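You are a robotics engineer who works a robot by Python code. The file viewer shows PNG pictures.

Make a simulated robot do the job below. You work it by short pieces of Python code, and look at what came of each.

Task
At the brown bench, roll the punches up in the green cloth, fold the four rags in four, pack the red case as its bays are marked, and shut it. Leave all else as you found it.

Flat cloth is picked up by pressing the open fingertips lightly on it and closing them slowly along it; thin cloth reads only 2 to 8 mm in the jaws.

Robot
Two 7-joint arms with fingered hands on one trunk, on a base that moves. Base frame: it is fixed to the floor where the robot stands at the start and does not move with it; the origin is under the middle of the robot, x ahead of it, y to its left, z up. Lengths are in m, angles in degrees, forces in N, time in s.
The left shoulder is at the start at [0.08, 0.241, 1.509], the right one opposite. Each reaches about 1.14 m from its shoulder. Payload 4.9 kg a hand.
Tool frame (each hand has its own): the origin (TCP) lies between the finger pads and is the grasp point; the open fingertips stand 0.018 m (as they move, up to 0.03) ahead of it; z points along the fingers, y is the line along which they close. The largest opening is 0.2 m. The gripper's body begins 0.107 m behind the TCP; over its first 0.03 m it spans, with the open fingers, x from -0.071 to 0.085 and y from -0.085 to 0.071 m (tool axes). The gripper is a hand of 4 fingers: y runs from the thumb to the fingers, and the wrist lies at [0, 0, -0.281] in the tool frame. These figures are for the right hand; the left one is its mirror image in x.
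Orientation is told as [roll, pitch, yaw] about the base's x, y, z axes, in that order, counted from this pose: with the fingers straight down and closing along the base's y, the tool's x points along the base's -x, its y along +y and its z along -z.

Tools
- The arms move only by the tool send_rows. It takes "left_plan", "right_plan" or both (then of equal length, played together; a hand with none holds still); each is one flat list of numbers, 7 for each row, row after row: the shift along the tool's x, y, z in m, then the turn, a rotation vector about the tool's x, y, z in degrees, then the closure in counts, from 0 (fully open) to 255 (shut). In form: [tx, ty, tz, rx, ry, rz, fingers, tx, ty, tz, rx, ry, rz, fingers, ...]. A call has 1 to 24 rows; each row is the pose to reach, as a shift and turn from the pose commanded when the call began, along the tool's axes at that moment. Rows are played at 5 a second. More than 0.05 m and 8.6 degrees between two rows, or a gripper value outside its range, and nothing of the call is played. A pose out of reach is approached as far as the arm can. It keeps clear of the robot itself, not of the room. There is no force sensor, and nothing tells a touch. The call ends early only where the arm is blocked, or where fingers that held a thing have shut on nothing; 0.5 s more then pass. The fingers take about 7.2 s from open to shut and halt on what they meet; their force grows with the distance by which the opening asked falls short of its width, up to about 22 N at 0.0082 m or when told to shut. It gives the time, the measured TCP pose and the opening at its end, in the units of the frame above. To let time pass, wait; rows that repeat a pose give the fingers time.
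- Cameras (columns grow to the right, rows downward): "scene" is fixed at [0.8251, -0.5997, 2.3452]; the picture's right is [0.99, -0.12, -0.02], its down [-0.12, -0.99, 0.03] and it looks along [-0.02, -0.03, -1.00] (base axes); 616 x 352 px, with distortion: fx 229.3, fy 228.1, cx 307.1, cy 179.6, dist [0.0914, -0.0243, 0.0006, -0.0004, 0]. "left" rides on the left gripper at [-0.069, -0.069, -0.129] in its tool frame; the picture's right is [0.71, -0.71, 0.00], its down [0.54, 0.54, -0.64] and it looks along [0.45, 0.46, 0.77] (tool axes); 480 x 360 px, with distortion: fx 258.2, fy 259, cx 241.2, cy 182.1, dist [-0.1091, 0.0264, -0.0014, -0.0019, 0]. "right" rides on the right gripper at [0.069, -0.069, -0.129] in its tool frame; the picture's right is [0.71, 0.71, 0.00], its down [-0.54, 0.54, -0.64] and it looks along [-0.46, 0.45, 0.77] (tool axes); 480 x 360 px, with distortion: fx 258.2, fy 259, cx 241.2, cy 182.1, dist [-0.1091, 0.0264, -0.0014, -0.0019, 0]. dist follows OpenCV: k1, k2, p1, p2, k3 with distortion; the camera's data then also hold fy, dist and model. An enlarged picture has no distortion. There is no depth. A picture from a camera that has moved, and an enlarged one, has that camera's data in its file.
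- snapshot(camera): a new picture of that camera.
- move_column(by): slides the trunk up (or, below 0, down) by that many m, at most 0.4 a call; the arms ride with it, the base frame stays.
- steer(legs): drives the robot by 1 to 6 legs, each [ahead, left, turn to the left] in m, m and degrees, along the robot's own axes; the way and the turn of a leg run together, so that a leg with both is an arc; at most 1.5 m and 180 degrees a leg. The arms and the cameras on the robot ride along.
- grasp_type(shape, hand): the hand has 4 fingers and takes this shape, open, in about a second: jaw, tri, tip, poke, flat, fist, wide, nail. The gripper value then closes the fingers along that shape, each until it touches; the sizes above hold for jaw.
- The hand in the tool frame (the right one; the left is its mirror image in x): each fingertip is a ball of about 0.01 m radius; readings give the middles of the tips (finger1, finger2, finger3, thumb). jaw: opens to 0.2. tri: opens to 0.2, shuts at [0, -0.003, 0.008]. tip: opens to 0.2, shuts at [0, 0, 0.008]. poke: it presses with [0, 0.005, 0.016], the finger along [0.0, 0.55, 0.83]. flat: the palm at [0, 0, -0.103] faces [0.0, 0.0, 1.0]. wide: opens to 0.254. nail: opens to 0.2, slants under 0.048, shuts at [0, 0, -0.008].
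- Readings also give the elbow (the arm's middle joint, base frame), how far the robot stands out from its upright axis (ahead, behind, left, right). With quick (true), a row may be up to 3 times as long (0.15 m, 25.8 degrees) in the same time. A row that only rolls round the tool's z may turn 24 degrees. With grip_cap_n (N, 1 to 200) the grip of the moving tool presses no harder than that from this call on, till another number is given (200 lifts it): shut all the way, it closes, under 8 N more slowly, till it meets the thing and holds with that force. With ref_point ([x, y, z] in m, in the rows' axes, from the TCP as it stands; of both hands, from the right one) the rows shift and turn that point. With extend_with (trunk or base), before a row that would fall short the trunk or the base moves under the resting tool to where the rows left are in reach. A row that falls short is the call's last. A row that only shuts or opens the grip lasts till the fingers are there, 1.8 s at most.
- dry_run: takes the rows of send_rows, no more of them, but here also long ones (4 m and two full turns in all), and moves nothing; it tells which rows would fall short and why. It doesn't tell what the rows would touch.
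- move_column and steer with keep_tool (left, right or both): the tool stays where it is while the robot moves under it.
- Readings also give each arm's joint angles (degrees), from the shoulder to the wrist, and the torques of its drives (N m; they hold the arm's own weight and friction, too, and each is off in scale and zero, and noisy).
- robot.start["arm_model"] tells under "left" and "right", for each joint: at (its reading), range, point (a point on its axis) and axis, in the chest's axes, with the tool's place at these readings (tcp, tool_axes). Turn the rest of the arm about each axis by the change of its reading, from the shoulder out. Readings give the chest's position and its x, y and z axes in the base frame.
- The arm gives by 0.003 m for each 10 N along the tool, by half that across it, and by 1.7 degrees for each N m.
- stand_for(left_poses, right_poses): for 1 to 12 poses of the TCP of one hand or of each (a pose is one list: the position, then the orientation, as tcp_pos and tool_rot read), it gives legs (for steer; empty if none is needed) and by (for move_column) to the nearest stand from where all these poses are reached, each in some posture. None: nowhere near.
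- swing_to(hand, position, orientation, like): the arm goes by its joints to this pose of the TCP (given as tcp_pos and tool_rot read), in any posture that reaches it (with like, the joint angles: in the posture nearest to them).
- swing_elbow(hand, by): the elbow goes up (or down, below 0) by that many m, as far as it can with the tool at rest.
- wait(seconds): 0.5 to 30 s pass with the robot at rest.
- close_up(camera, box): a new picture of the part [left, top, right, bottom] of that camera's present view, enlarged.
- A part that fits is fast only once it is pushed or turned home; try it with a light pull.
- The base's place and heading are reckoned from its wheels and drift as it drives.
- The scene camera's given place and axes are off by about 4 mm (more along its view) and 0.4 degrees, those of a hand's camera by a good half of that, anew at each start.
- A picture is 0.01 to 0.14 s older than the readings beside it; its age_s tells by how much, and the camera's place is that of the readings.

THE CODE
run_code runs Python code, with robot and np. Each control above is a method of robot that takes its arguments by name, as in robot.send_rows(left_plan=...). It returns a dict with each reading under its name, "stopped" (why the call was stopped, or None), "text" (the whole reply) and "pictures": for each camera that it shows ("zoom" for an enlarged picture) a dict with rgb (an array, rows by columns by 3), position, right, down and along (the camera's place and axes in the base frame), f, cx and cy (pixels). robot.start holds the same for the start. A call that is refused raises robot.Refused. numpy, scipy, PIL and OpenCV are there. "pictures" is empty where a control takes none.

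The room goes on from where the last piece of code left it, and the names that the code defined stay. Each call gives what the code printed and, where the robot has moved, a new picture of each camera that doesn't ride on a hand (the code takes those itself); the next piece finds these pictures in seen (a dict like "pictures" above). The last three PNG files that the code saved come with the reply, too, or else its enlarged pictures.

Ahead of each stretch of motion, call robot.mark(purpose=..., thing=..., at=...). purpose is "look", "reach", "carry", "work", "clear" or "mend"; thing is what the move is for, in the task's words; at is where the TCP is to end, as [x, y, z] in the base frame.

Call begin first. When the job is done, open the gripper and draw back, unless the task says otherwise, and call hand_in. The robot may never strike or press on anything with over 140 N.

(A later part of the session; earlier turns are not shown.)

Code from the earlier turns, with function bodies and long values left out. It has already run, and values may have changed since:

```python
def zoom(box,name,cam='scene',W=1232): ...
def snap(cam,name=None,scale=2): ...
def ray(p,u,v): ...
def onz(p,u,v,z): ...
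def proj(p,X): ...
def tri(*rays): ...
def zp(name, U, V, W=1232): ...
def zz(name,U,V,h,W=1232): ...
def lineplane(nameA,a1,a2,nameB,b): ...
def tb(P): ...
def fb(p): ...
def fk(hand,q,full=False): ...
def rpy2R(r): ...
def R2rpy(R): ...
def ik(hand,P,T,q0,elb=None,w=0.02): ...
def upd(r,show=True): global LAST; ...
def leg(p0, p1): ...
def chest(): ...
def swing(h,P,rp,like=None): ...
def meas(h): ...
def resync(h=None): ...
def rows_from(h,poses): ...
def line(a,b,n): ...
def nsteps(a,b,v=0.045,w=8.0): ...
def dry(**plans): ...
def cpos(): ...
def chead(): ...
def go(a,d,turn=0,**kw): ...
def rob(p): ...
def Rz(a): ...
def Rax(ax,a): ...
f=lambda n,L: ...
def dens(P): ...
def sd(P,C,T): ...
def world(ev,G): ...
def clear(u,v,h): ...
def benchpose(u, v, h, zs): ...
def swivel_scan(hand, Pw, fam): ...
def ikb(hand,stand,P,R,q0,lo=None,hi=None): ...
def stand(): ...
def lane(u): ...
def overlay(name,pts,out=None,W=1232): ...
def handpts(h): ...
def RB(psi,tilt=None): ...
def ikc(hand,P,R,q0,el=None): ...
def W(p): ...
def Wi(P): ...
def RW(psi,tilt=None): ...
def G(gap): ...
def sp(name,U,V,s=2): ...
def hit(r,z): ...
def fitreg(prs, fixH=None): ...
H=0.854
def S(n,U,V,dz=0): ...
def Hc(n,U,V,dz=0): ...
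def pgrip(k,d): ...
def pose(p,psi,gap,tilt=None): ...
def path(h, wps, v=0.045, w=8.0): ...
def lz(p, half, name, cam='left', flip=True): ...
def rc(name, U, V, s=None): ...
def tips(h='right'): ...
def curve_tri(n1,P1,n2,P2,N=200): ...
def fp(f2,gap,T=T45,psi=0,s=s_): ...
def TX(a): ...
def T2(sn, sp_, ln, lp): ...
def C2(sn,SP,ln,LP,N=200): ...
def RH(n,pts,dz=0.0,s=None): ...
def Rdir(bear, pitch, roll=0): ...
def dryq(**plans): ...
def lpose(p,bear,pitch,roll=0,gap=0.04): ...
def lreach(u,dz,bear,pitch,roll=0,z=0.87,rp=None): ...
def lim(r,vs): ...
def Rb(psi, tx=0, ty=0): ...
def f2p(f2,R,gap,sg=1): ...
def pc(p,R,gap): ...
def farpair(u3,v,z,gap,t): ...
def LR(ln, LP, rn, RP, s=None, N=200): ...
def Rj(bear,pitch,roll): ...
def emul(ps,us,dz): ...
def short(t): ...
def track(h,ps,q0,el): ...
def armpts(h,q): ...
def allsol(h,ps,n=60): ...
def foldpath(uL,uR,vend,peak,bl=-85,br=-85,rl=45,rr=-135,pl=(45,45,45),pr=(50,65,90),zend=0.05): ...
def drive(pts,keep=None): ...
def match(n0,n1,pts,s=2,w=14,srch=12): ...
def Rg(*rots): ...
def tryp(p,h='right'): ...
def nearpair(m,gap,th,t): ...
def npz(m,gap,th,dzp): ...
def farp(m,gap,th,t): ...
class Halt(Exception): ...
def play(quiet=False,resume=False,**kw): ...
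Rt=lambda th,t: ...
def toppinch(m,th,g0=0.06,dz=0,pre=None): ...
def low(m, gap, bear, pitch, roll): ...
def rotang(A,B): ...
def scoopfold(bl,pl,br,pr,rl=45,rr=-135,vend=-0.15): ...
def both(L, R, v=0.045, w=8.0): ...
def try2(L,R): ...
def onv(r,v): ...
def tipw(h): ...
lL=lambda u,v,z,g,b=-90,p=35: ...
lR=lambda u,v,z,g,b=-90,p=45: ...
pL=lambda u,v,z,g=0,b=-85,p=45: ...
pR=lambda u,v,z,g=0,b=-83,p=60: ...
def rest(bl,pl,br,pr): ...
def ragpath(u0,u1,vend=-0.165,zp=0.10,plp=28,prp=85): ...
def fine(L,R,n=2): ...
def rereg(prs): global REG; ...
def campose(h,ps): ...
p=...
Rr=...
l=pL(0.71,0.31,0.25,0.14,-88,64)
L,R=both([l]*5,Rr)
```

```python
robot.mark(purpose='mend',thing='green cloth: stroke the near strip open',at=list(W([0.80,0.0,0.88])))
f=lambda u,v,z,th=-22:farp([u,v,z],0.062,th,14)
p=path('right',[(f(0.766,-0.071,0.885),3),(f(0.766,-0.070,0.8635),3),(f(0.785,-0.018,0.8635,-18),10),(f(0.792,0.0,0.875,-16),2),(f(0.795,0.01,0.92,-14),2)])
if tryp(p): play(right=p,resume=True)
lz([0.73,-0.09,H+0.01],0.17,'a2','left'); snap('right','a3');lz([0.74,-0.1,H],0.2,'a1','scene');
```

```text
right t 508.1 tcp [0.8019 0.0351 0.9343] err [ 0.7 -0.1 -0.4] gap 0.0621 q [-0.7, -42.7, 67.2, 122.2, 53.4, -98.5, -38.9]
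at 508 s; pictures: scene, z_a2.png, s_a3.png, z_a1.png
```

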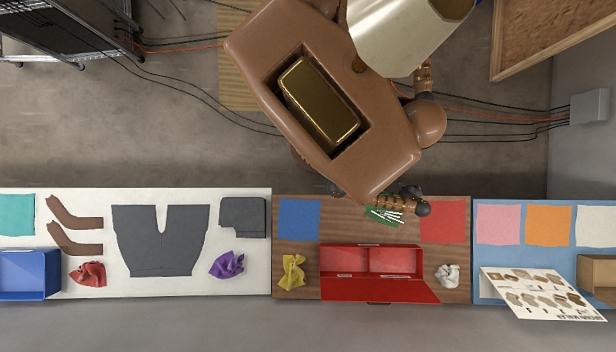

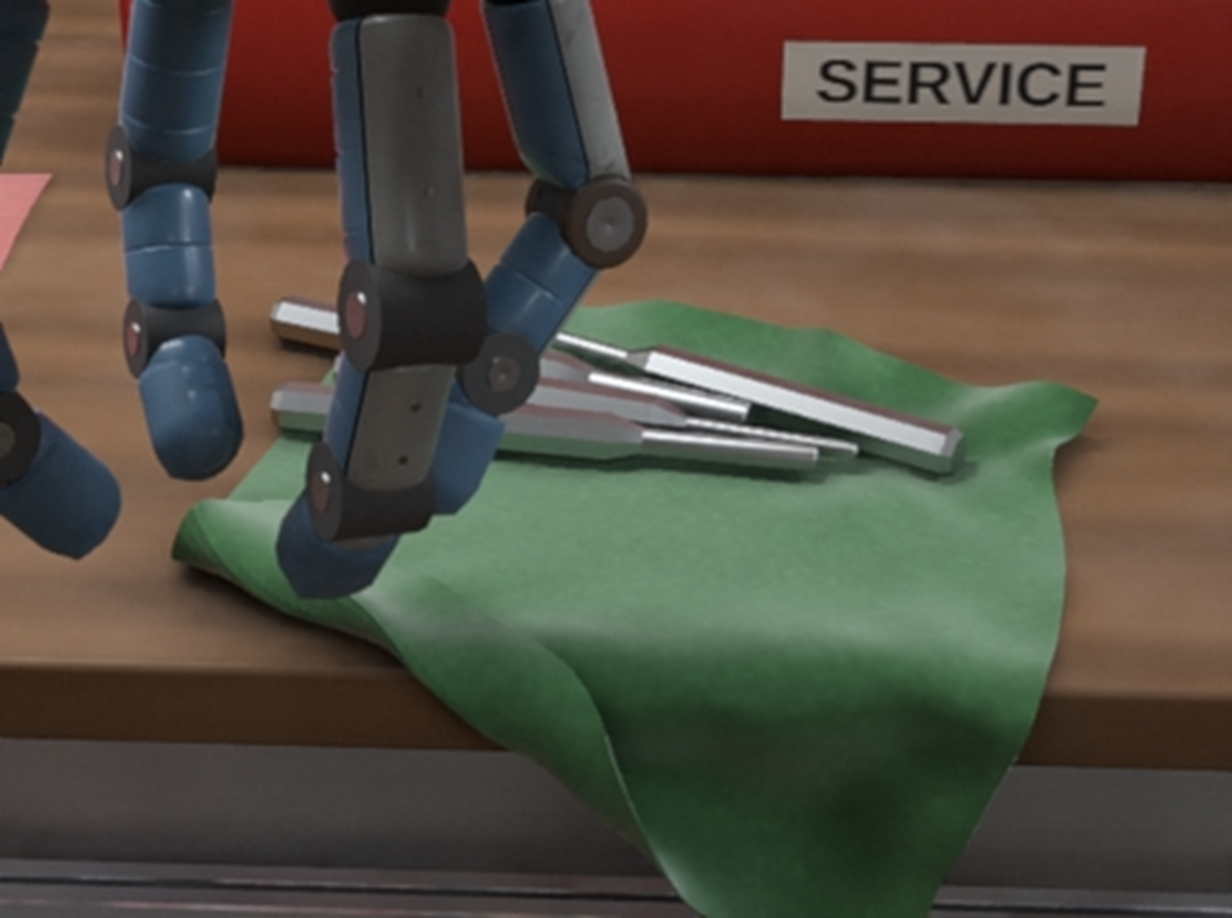

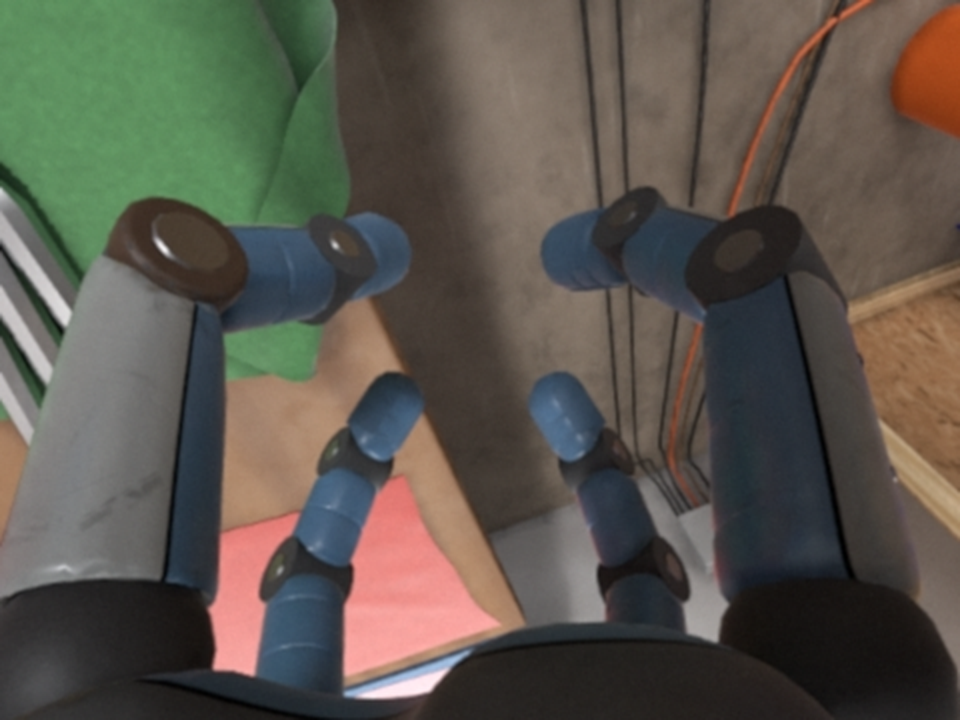

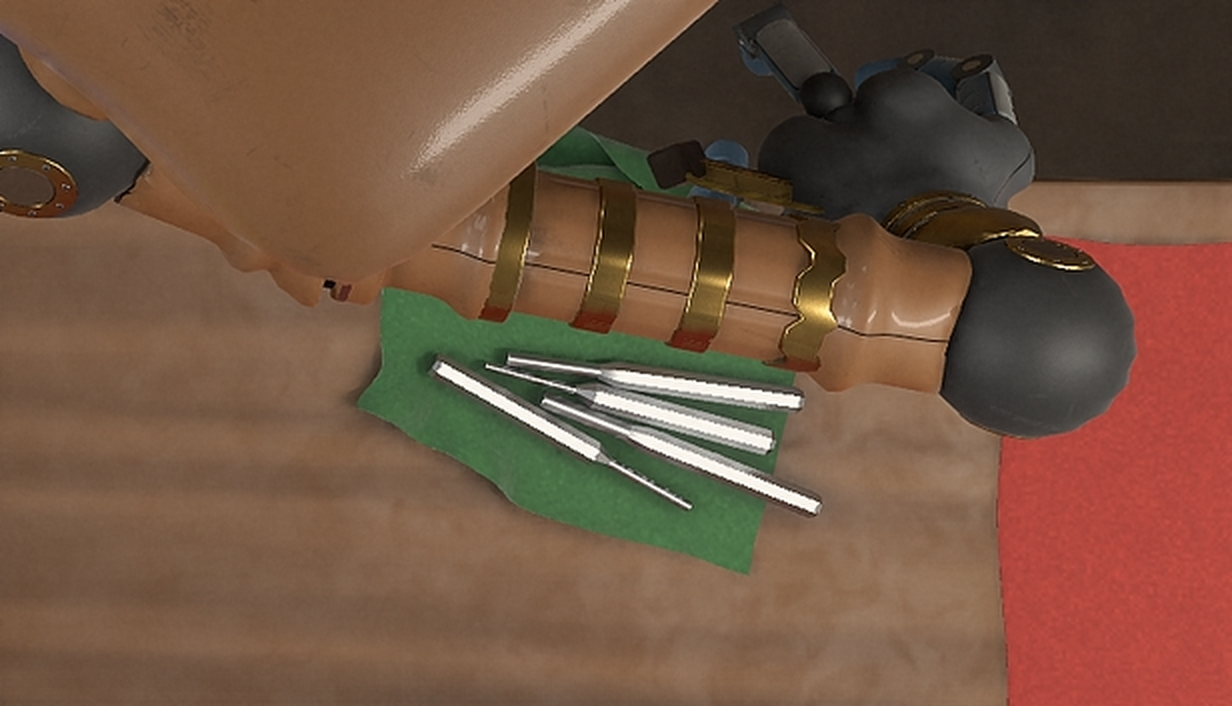

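```python
o=RH('a3',[(298,95,0.008),(260,215,0.008),(228,345,0.008),(270,374,0.015),(348,195,0.008),(320,335,0.008),(308,380,0.008)],s=2)
e0,e1,f0,f1=o[1],o[2],o[4],o[5]
m=(e0+e1)/2*0.7+(f0+f1)/2*0.3;print(m)
f=lambda u,v,z,th=-25:farp([u,v,z],0.055,th,14)
p=path('right',[(f(m[0]+0.004,m[1]-0.002,0.888),4),(f(m[0]+0.004,m[1]-0.002,0.8635),3),(f(m[0]+0.022,-0.002,0.8635,-20),9),(f(m[0]+0.028,0.018,0.866,-18),2),(f(m[0]+0.025,0.02,0.92,-16),2),(pc([0.75,-0.10,H+0.10],Rt(-18,0),0.13),8)])
if tryp(p): play(right=p,resume=True)
lz([0.73,-0.07,H+0.0],0.19,'a2','left'); snap('right','a3');lz([0.74,-0.1,H],0.2,'a1','scene');
```

```text
(298, 95, 0.008) [0.7314 0.0052]
(260, 215, 0.008) [ 0.7656 -0.0263]
(228, 345, 0.008) [ 0.8138 -0.0677]
(270, 374, 0.015) [ 0.8311 -0.0564]
(348, 195, 0.008) [0.77   0.0074]
(320, 335, 0.008) [ 0.8252 -0.0294]
(308, 380, 0.008) [ 0.8467 -0.0456]
[ 0.7921 -0.0362  0.862 ]
right t 514.8 tcp [ 0.7507 -0.1     0.9617] err [ 0.7 -0.1 -0.3] gap 0.1278 q [-2.0, -49.9, 74.6, 119.6, 48.3, -98.0, -41.5]
at 515 s; pictures: scene, z_a2.png, s_a3.png, z_a1.png
```

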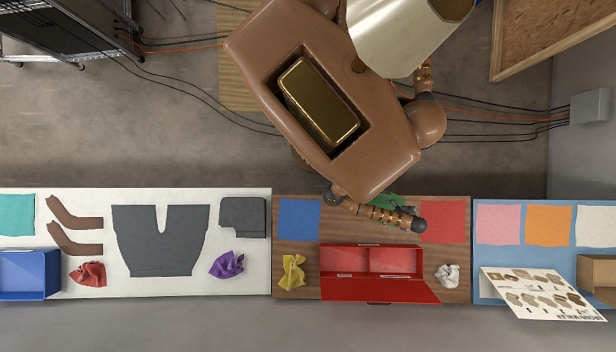

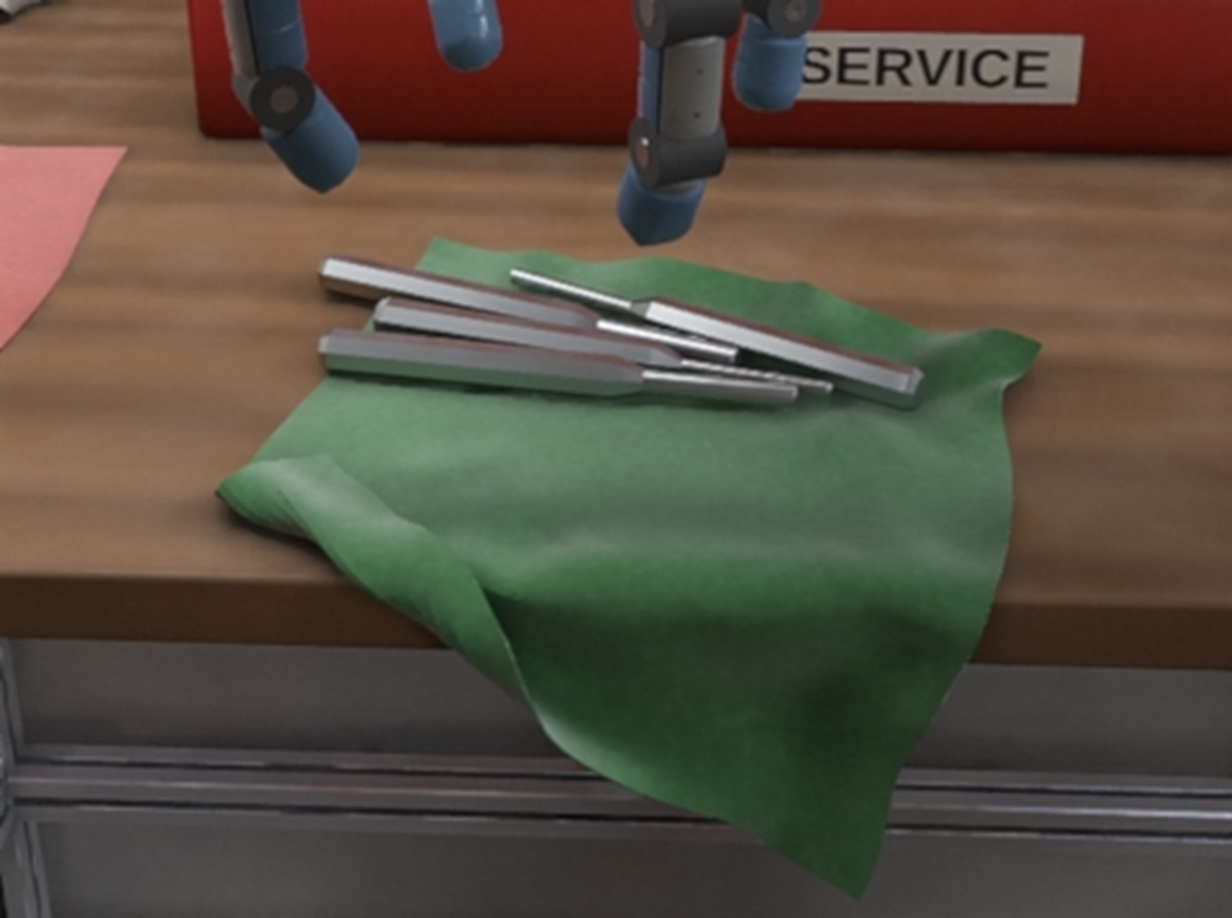

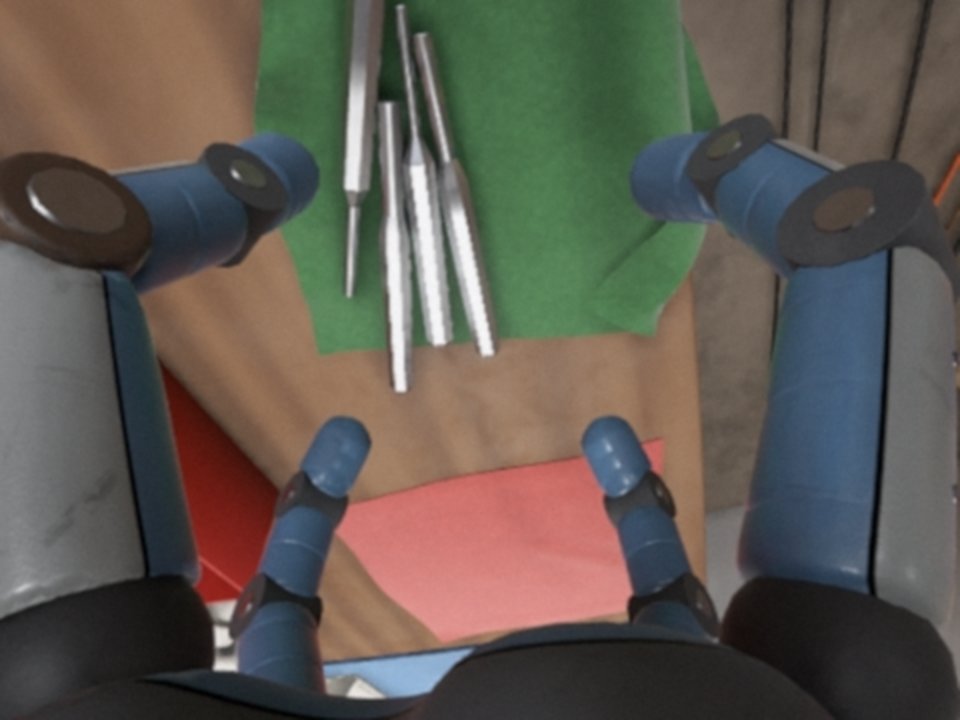

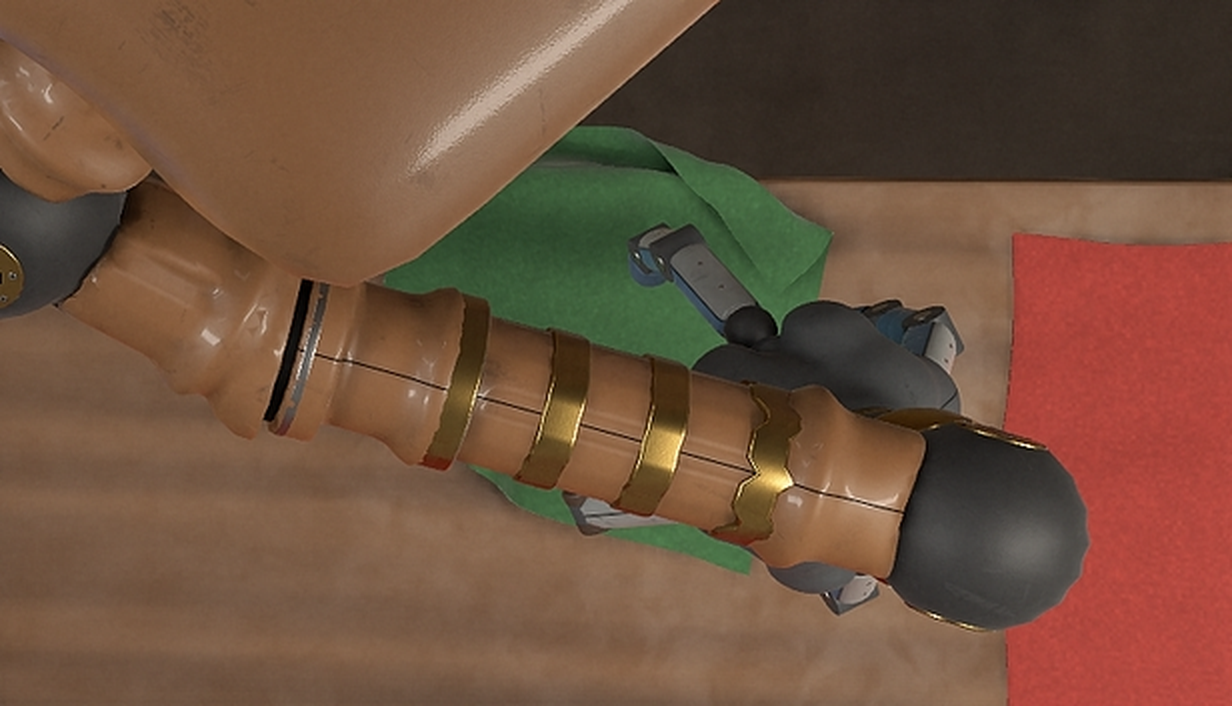

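```python
o=RH('a3',[(401,389,0.009),(388,104,0.009),(441,343,0.009),(402,8,0.009),(486,353,0.009),(421,35,0.009),(349,295,0.009),(320,353,0.002),(600,330,0.002)],s=2)
def pushrod(end,pin,d,first=False):
    a=(pin-end)[:2];a/=np.linalg.norm(a);th=np.degrees(np.arctan2(-a[1],-a[0]));R=Rg(('z',-16),('y',12),('z',-90))
    f=lambda s,z:f2p([*(end[:2]+a*(s-0.0105)),z],R,0.12)
    return [(f(-0.012,0.888),2),(f(-0.008,0.8668),2),(f(d,0.8668),int(d/0.011)+1),(f(d-0.008,0.889),2)]
robot.mark(purpose='mend',thing='punches: push them back onto the cloth',at=list(W([0.71,-0.13,0.89])))
p=path('right',pushrod(o[4],o[5],0.048)+pushrod(o[2],o[3],0.044)+pushrod(o[0],o[1],0.070))
print(len(p))
if tryp(p): play(right=p,resume=True)
lz([0.72,-0.1,H+0.0],0.17,'a2','left'); snap('right','a3');
```

```text
(401, 389, 0.009) [ 0.8401 -0.1795]
(388, 104, 0.009) [ 0.6926 -0.1213]
(441, 343, 0.009) [ 0.8152 -0.1444]
(402, 8, 0.009) [ 0.6624 -0.1023]
(486, 353, 0.009) [ 0.8297 -0.1229]
(421, 35, 0.009) [ 0.6732 -0.099 ]
(349, 295, 0.009) [ 0.7711 -0.1787]
(320, 353, 0.002) [ 0.8049 -0.2168]
(600, 330, 0.002) [ 0.8392 -0.0583]
39
right t 524.0 tcp [ 0.7291 -0.1433  0.9113] err [ 0.5 -1.1  0. ] gap 0.1203 q [-11.6, -51.2, 76.7, 104.6, 49.0, -101.1, -1.2]
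at 524 s; pictures: scene, z_a2.png, s_a3.png
```

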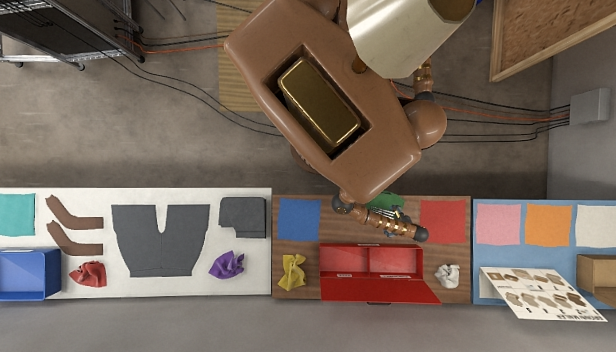

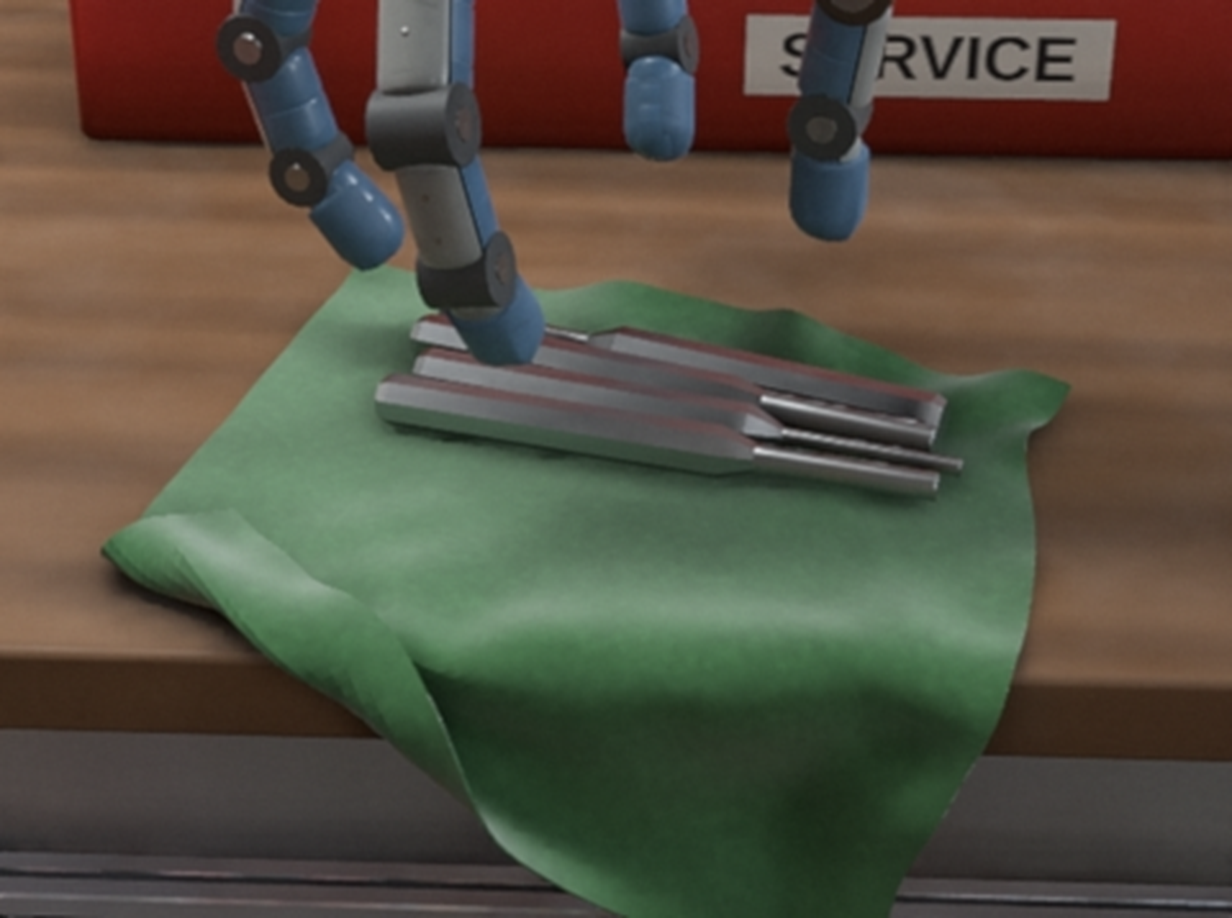

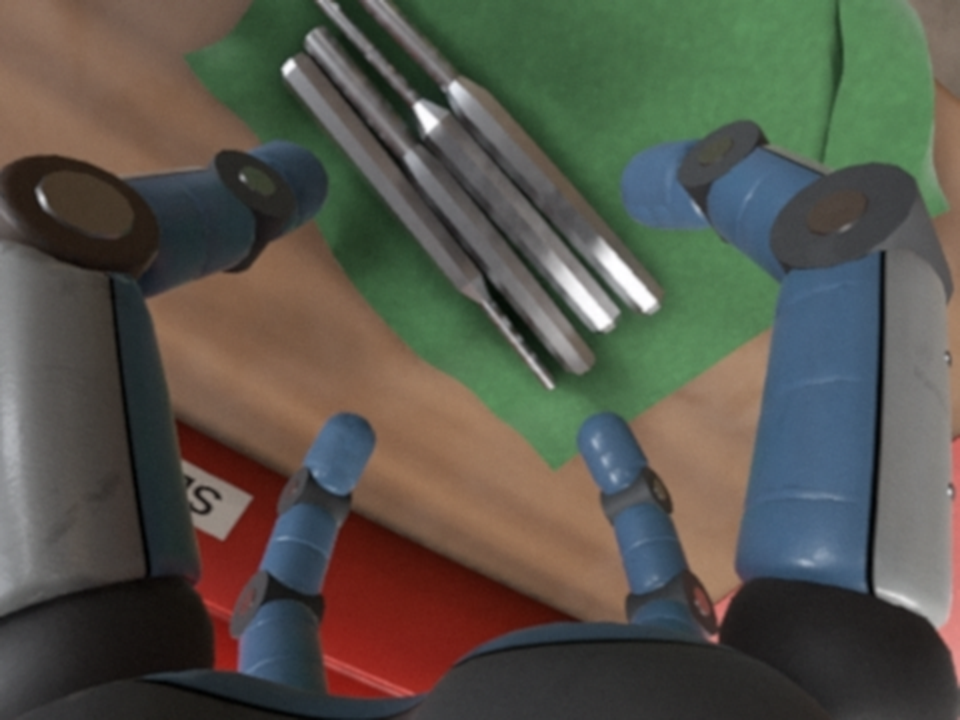

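```python
o=RH('a3',[(292,68,0.009),(552,388,0.009),(470,285,0.009),(385,5,0.009),(652,305,0.009),(604,325,0.009),(582,366,0.009),(316,40,0.009),(186,55,0.01),(315,235,0.004),(420,355,0.004),(555,468,0.002),(775,325,0.002),(945,208,0.005),(252,3,0.003)],s=2)
print(Wi(zz('a2',1030,640,H)),Wi(zz('a2',1032,480,H+0.002)),Wi(zz('a2',102,552,H+0.004)),Wi(zz('a2',962,465,H+0.009)))
```

```text
(292, 68, 0.009) [ 0.6269 -0.1128]
(552, 388, 0.009) [ 0.7728 -0.1723]
(470, 285, 0.009) [ 0.7194 -0.1502]
(385, 5, 0.009) [ 0.6489 -0.0798]
(652, 305, 0.009) [ 0.7833 -0.118 ]
(604, 325, 0.009) [ 0.7731 -0.1353]
(582, 366, 0.009) [ 0.7769 -0.1559]
(316, 40, 0.009) [ 0.6316 -0.1005]
(186, 55, 0.01) [ 0.5891 -0.1276]
(315, 235, 0.004) [ 0.6545 -0.1683]
(420, 355, 0.004) [ 0.7167 -0.1944]
(555, 468, 0.002) [ 0.8029 -0.2152]
(775, 325, 0.002) [ 0.8324 -0.0992]
(945, 208, 0.005) [ 0.8471 -0.0317]
(252, 3, 0.003) [ 0.6037 -0.1018]
[ 0.6147 -0.013   0.854 ] [ 0.6045 -0.0842  0.856 ] [ 0.8474 -0.0359  0.858 ] [ 0.6244 -0.0796  0.863 ]
at 524 s; pictures: none, as the robot has not moved
```

```python
robot.mark(purpose='mend',thing='green cloth and punches: square them',at=list(W([0.715,-0.145,0.87])))
c=[0.712,-0.1225]
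p=path('right',[(pc([*c,0.895],Rt(-19,0),0.108),6),(pc([*c,0.869],Rt(-19,0),0.106),2),(pc([*c,0.868],Rt(-19,0),0.089),3),(pc([*c,0.8605],Rt(-19,0),0.089),2),(pc([0.715,-0.148,0.8605],Rt(1,0),0.089),10)])
if tryp(p): play(right=p,resume=True,grip_cap_n=6)
print(tipw('right'));lz([0.72,-0.1,H+0.0],0.17,'a2','left'); snap('right','a3');lz([0.74,-0.1,H],0.2,'a1','scene');
```

```text
right t 529.9 tcp [ 0.7149 -0.1479  0.8699] err [-0.1  0.1  1.4] gap 0.0891 q [-1.0, -52.1, 68.8, 106.2, 47.8, -83.8, -67.6]
[[ 0.6751 -0.1108  0.0085]
 [ 0.7541 -0.1081  0.0092]
 [ 0.754  -0.1844  0.0077]
 [ 0.6774 -0.1864  0.0074]]
at 530 s; pictures: scene, z_a2.png, s_a3.png, z_a1.png
```

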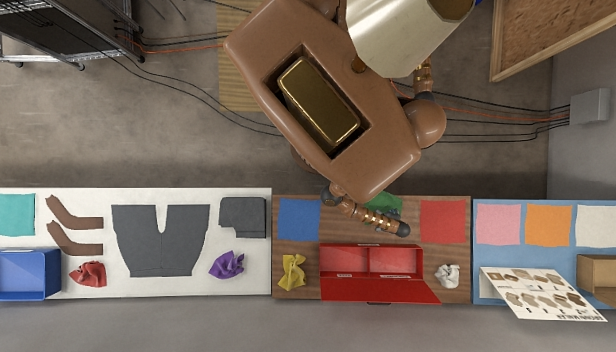

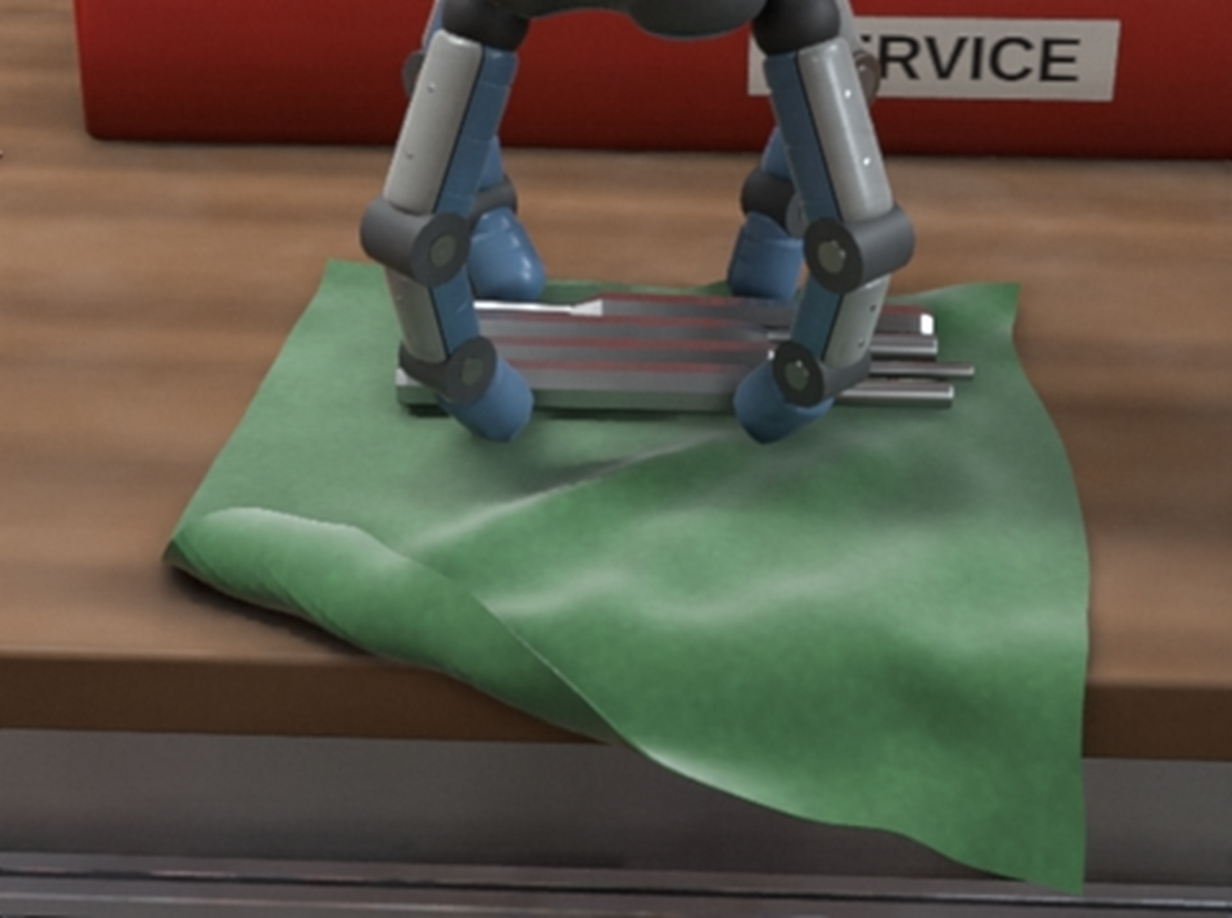

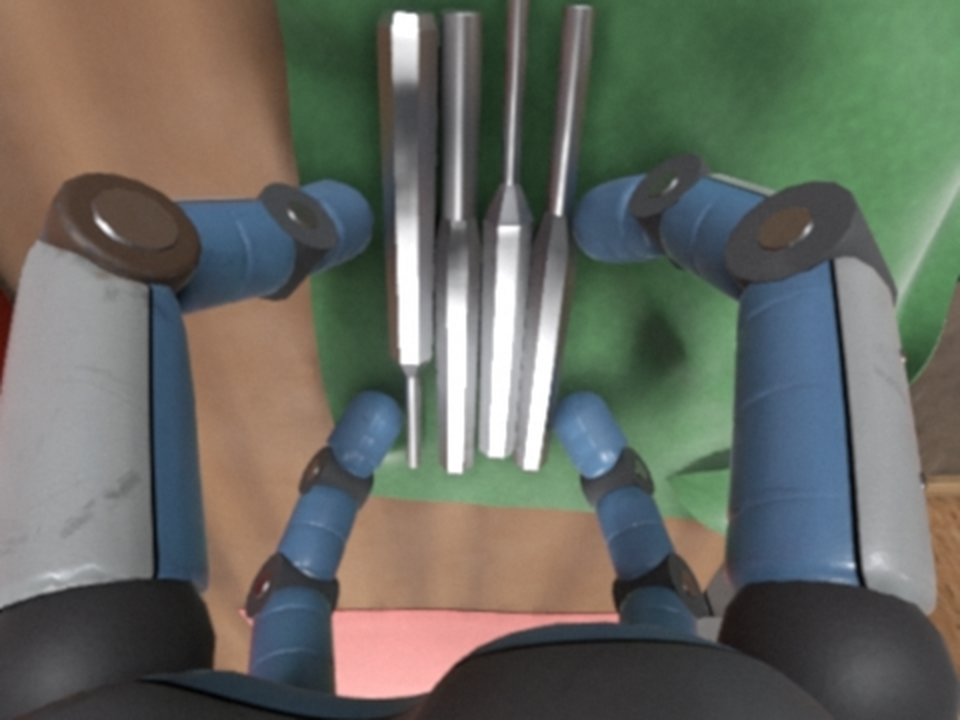

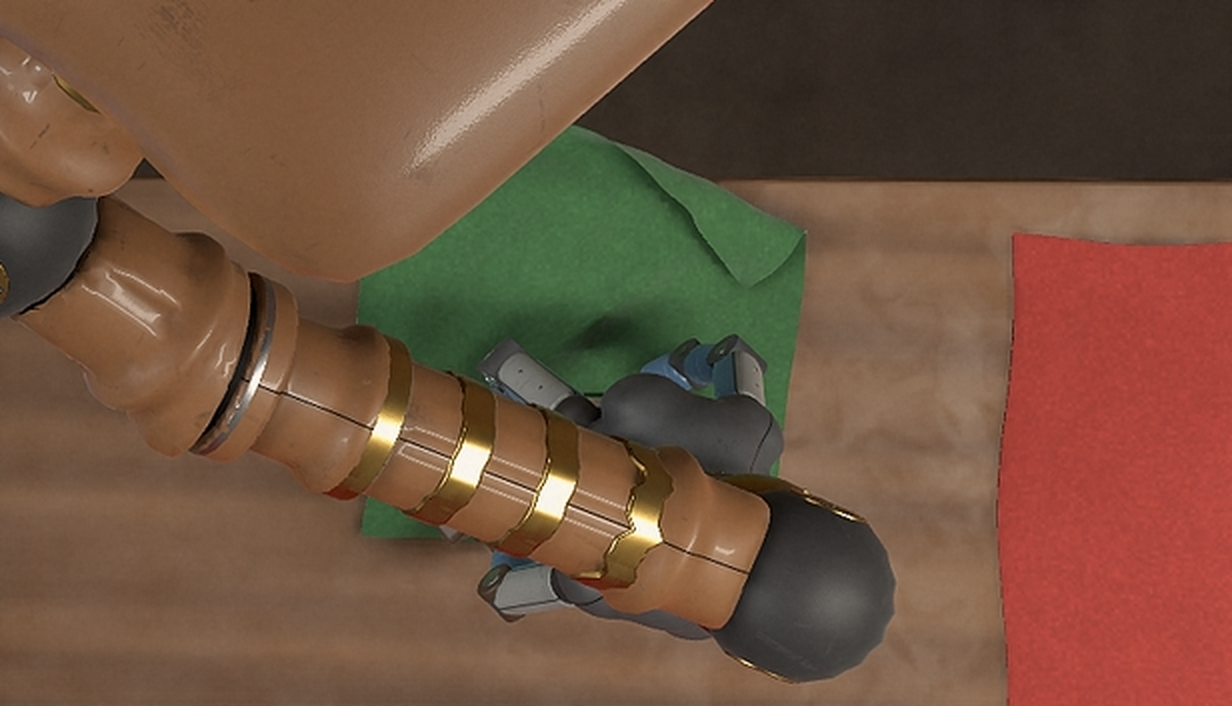

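```python
p=path('right',[(pc([0.715,-0.141,0.8605],Rt(7,0),0.089),4),(pc([0.715,-0.141,0.869],Rt(6,0),0.089),2),(pc([0.715,-0.078,0.869],Rt(3,0),0.087),10)])
if tryp(p): play(right=p,resume=True)
print(tipw('right'));lz([0.72,-0.1,H+0.0],0.17,'a2','left'); snap('right','a3');lz([0.74,-0.1,H],0.2,'a1','scene');
```

```text
right t 533.7 tcp [ 0.7154 -0.079   0.8774] err [ 0.3 -1.   0.4] gap 0.087 q [3.7, -52.2, 61.4, 115.9, 43.8, -85.7, -62.7]
[[ 0.6771 -0.0448  0.0161]
 [ 0.7505 -0.0403  0.0149]
 [ 0.7553 -0.1143  0.0155]
 [ 0.6794 -0.119   0.0153]]
at 534 s; pictures: scene, z_a2.png, s_a3.png, z_a1.png
```

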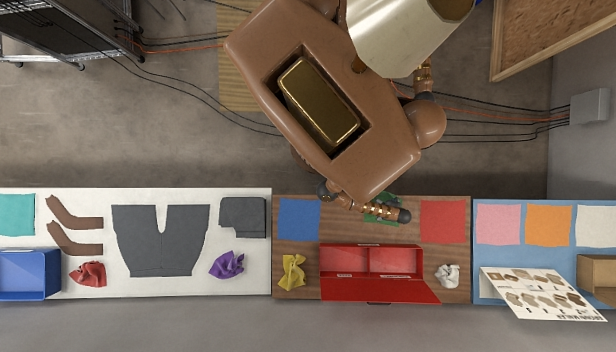

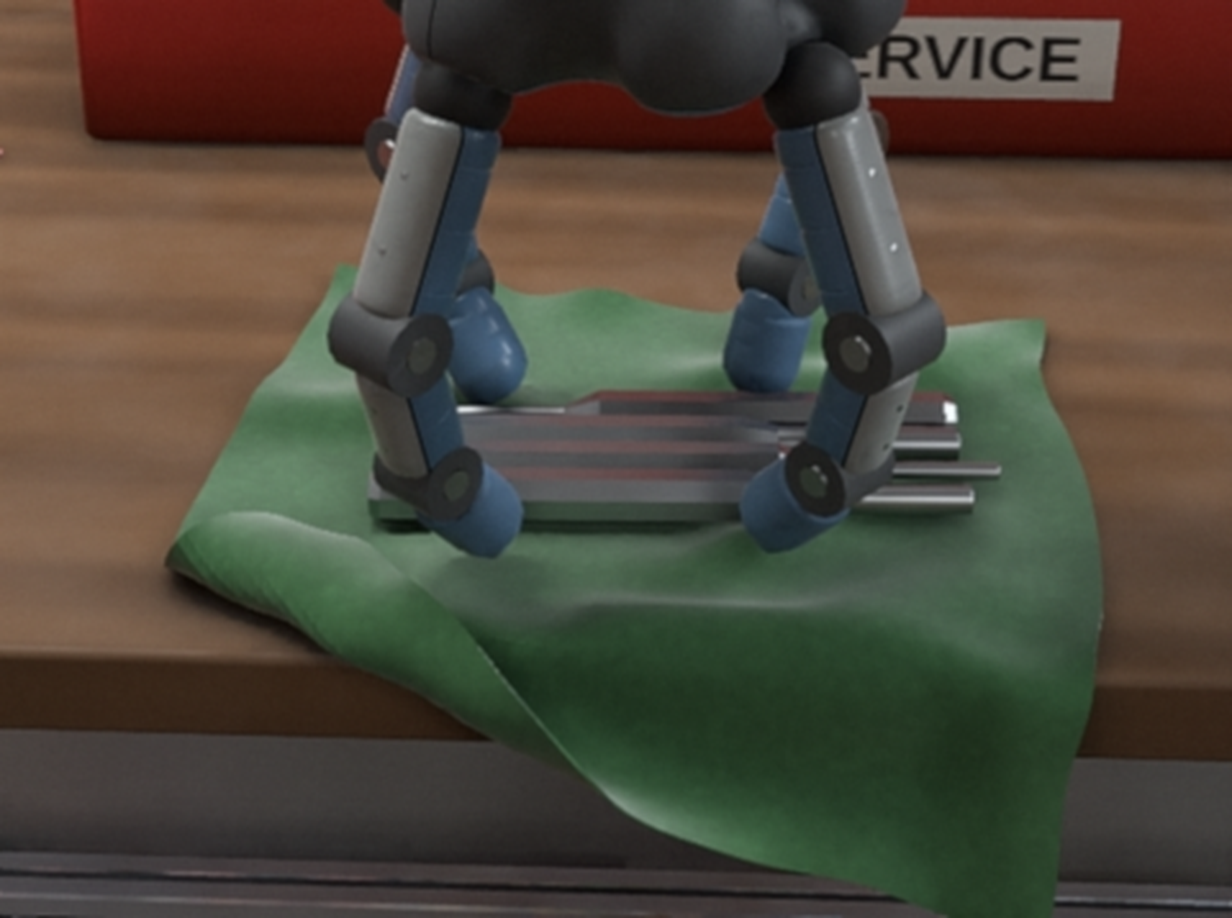

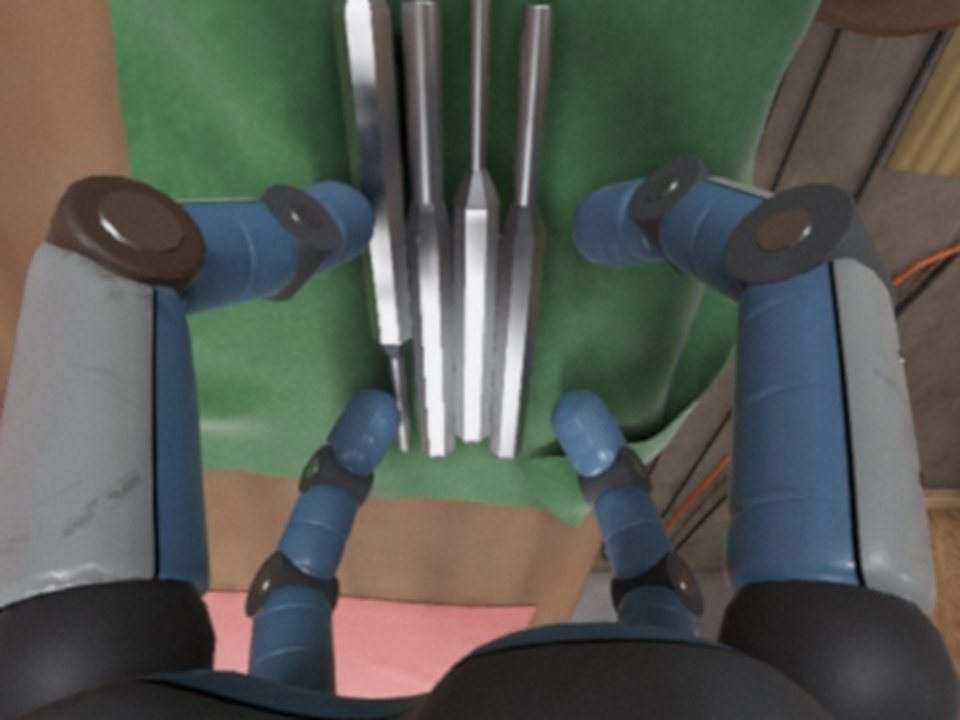

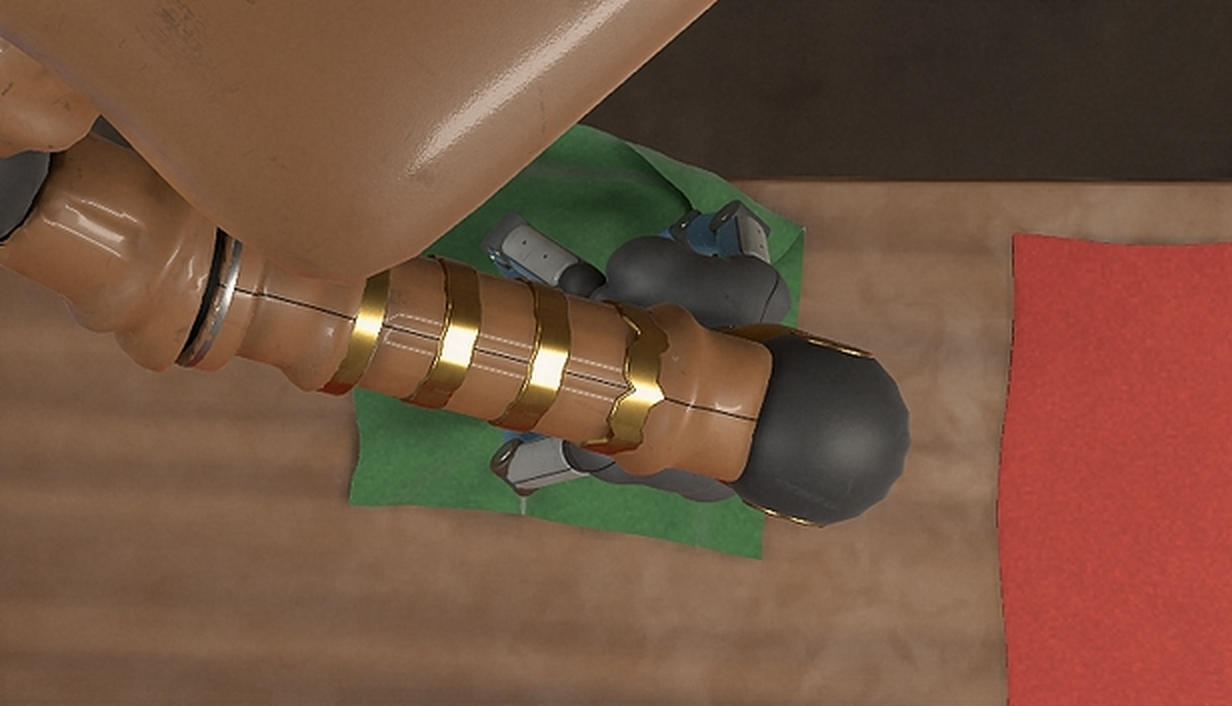

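```python
robot.mark(purpose='mend',thing='green cloth: open the near +u corner',at=list(W([0.83,0.03,0.88])))
p=path('right',[(pc([0.715,-0.081,0.878],Rt(3,0),0.095),2),(pc([0.72,-0.075,0.905],Rt(0,0),0.092),2),(farp([0.786,-0.036,0.90],0.04,-40,14),10)])
if tryp(p): play(right=p,resume=True)
lz([0.79,-0.03,H+0.0],0.09,'a2','left'); snap('right','a3');print(tipw('right'))
```

```text
right t 537.1 tcp [ 0.7983 -0.0223  0.9124] err [ 0.5 -0.4 -0.4] gap 0.0426 q [7.1, -35.8, 70.7, 117.1, 47.9, -97.2, -27.2]
[[ 0.7965  0.0082  0.0551]
 [ 0.8289 -0.0189  0.0561]
 [ 0.8027 -0.0507  0.0449]
 [ 0.7704 -0.0231  0.0465]]
at 537 s; pictures: scene, z_a2.png, s_a3.png
```

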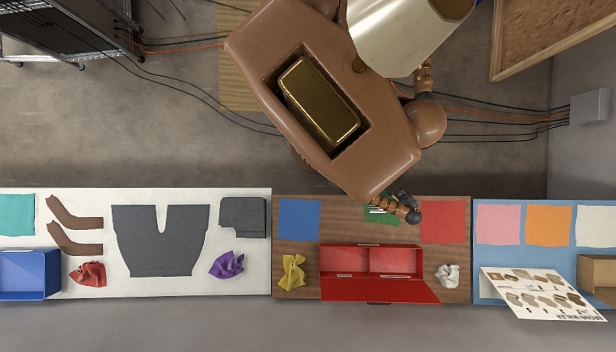

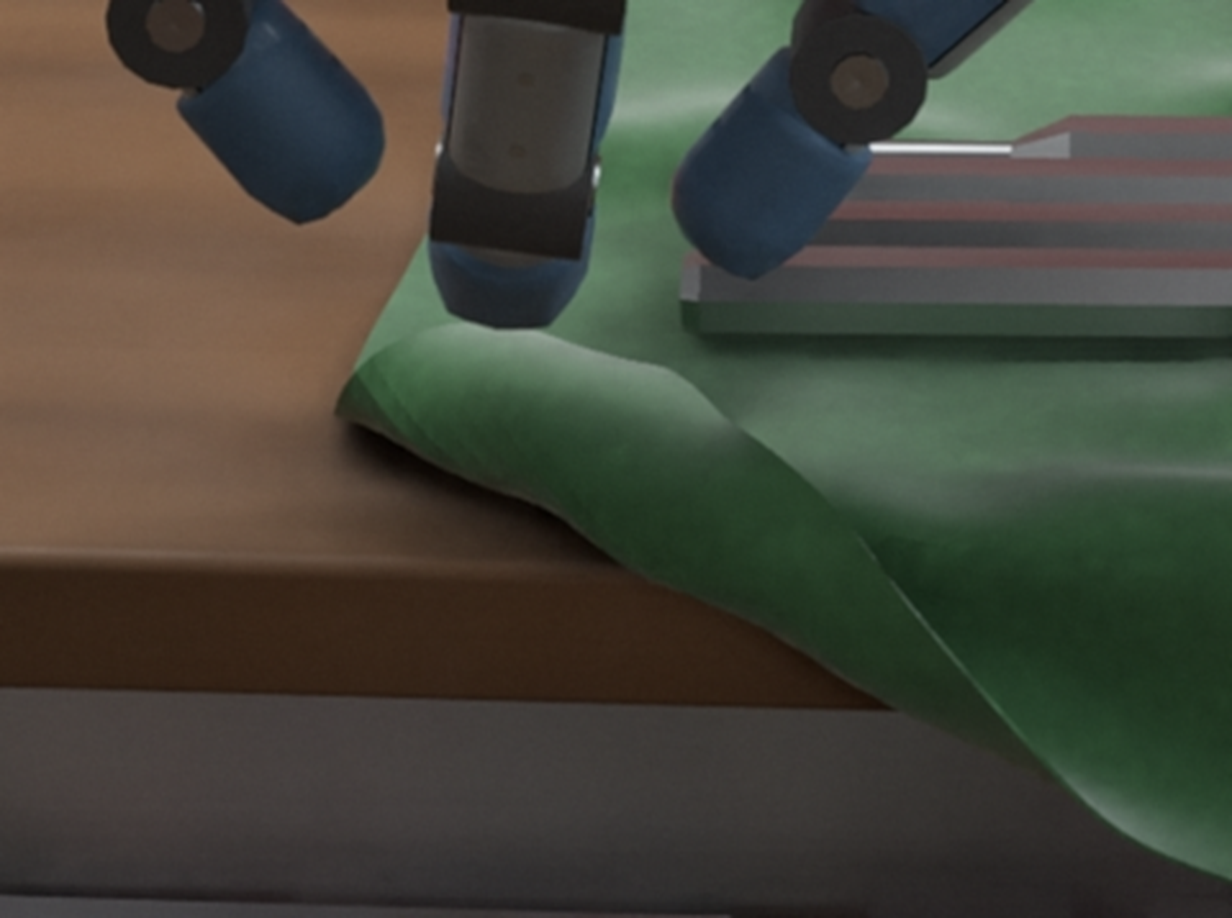

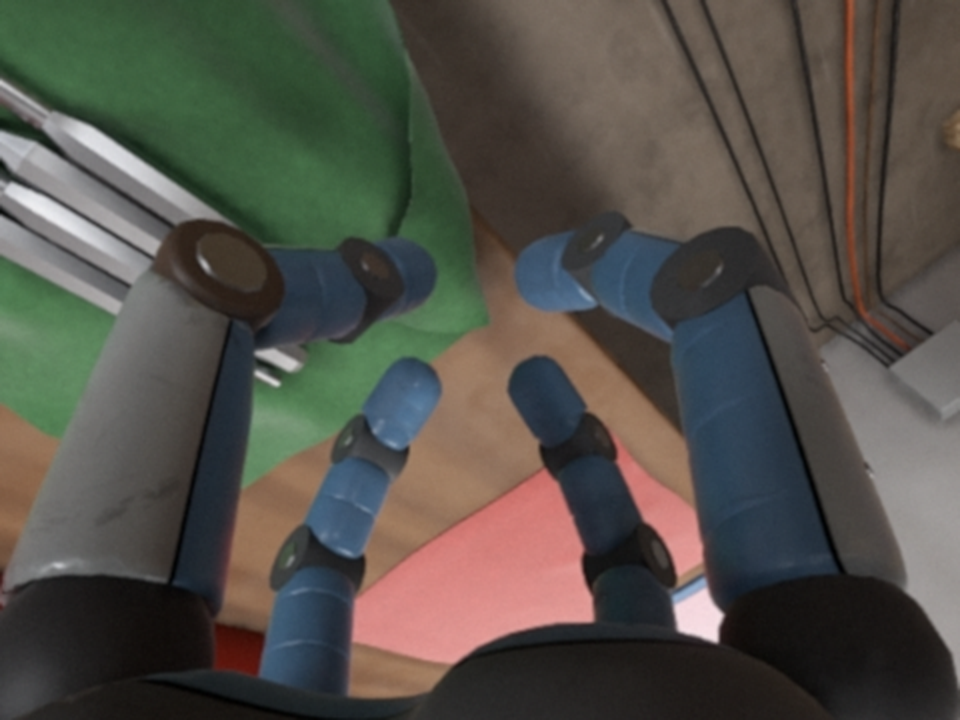

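```python
f=lambda u,v,z,th=-40:farp([u,v,z],0.04,th,14)
p=path('right',[(f(0.788,-0.034,0.872),2),(f(0.788,-0.034,0.8625),2),(f(0.812,0.015,0.8625,-35),9),(f(0.823,0.038,0.858,-30),4),(f(0.82,0.04,0.91,-25),2),(farp([0.775,-0.185,H+0.07],0.048,-6,14),7)])
if tryp(p): play(right=p,resume=True)
lz([0.72,-0.08,H+0.0],0.18,'a2','left'); snap('right','a3');lz([0.74,-0.1,H],0.2,'a1','scene');
```

```text
right t 544.0 tcp [ 0.7779 -0.1643  0.9367] err [ 0.6 -0.3 -0.8] gap 0.0477 q [-14.3, -51.9, 85.6, 97.2, 64.8, -95.4, -63.8]
at 544 s; pictures: scene, z_a2.png, s_a3.png, z_a1.png
```

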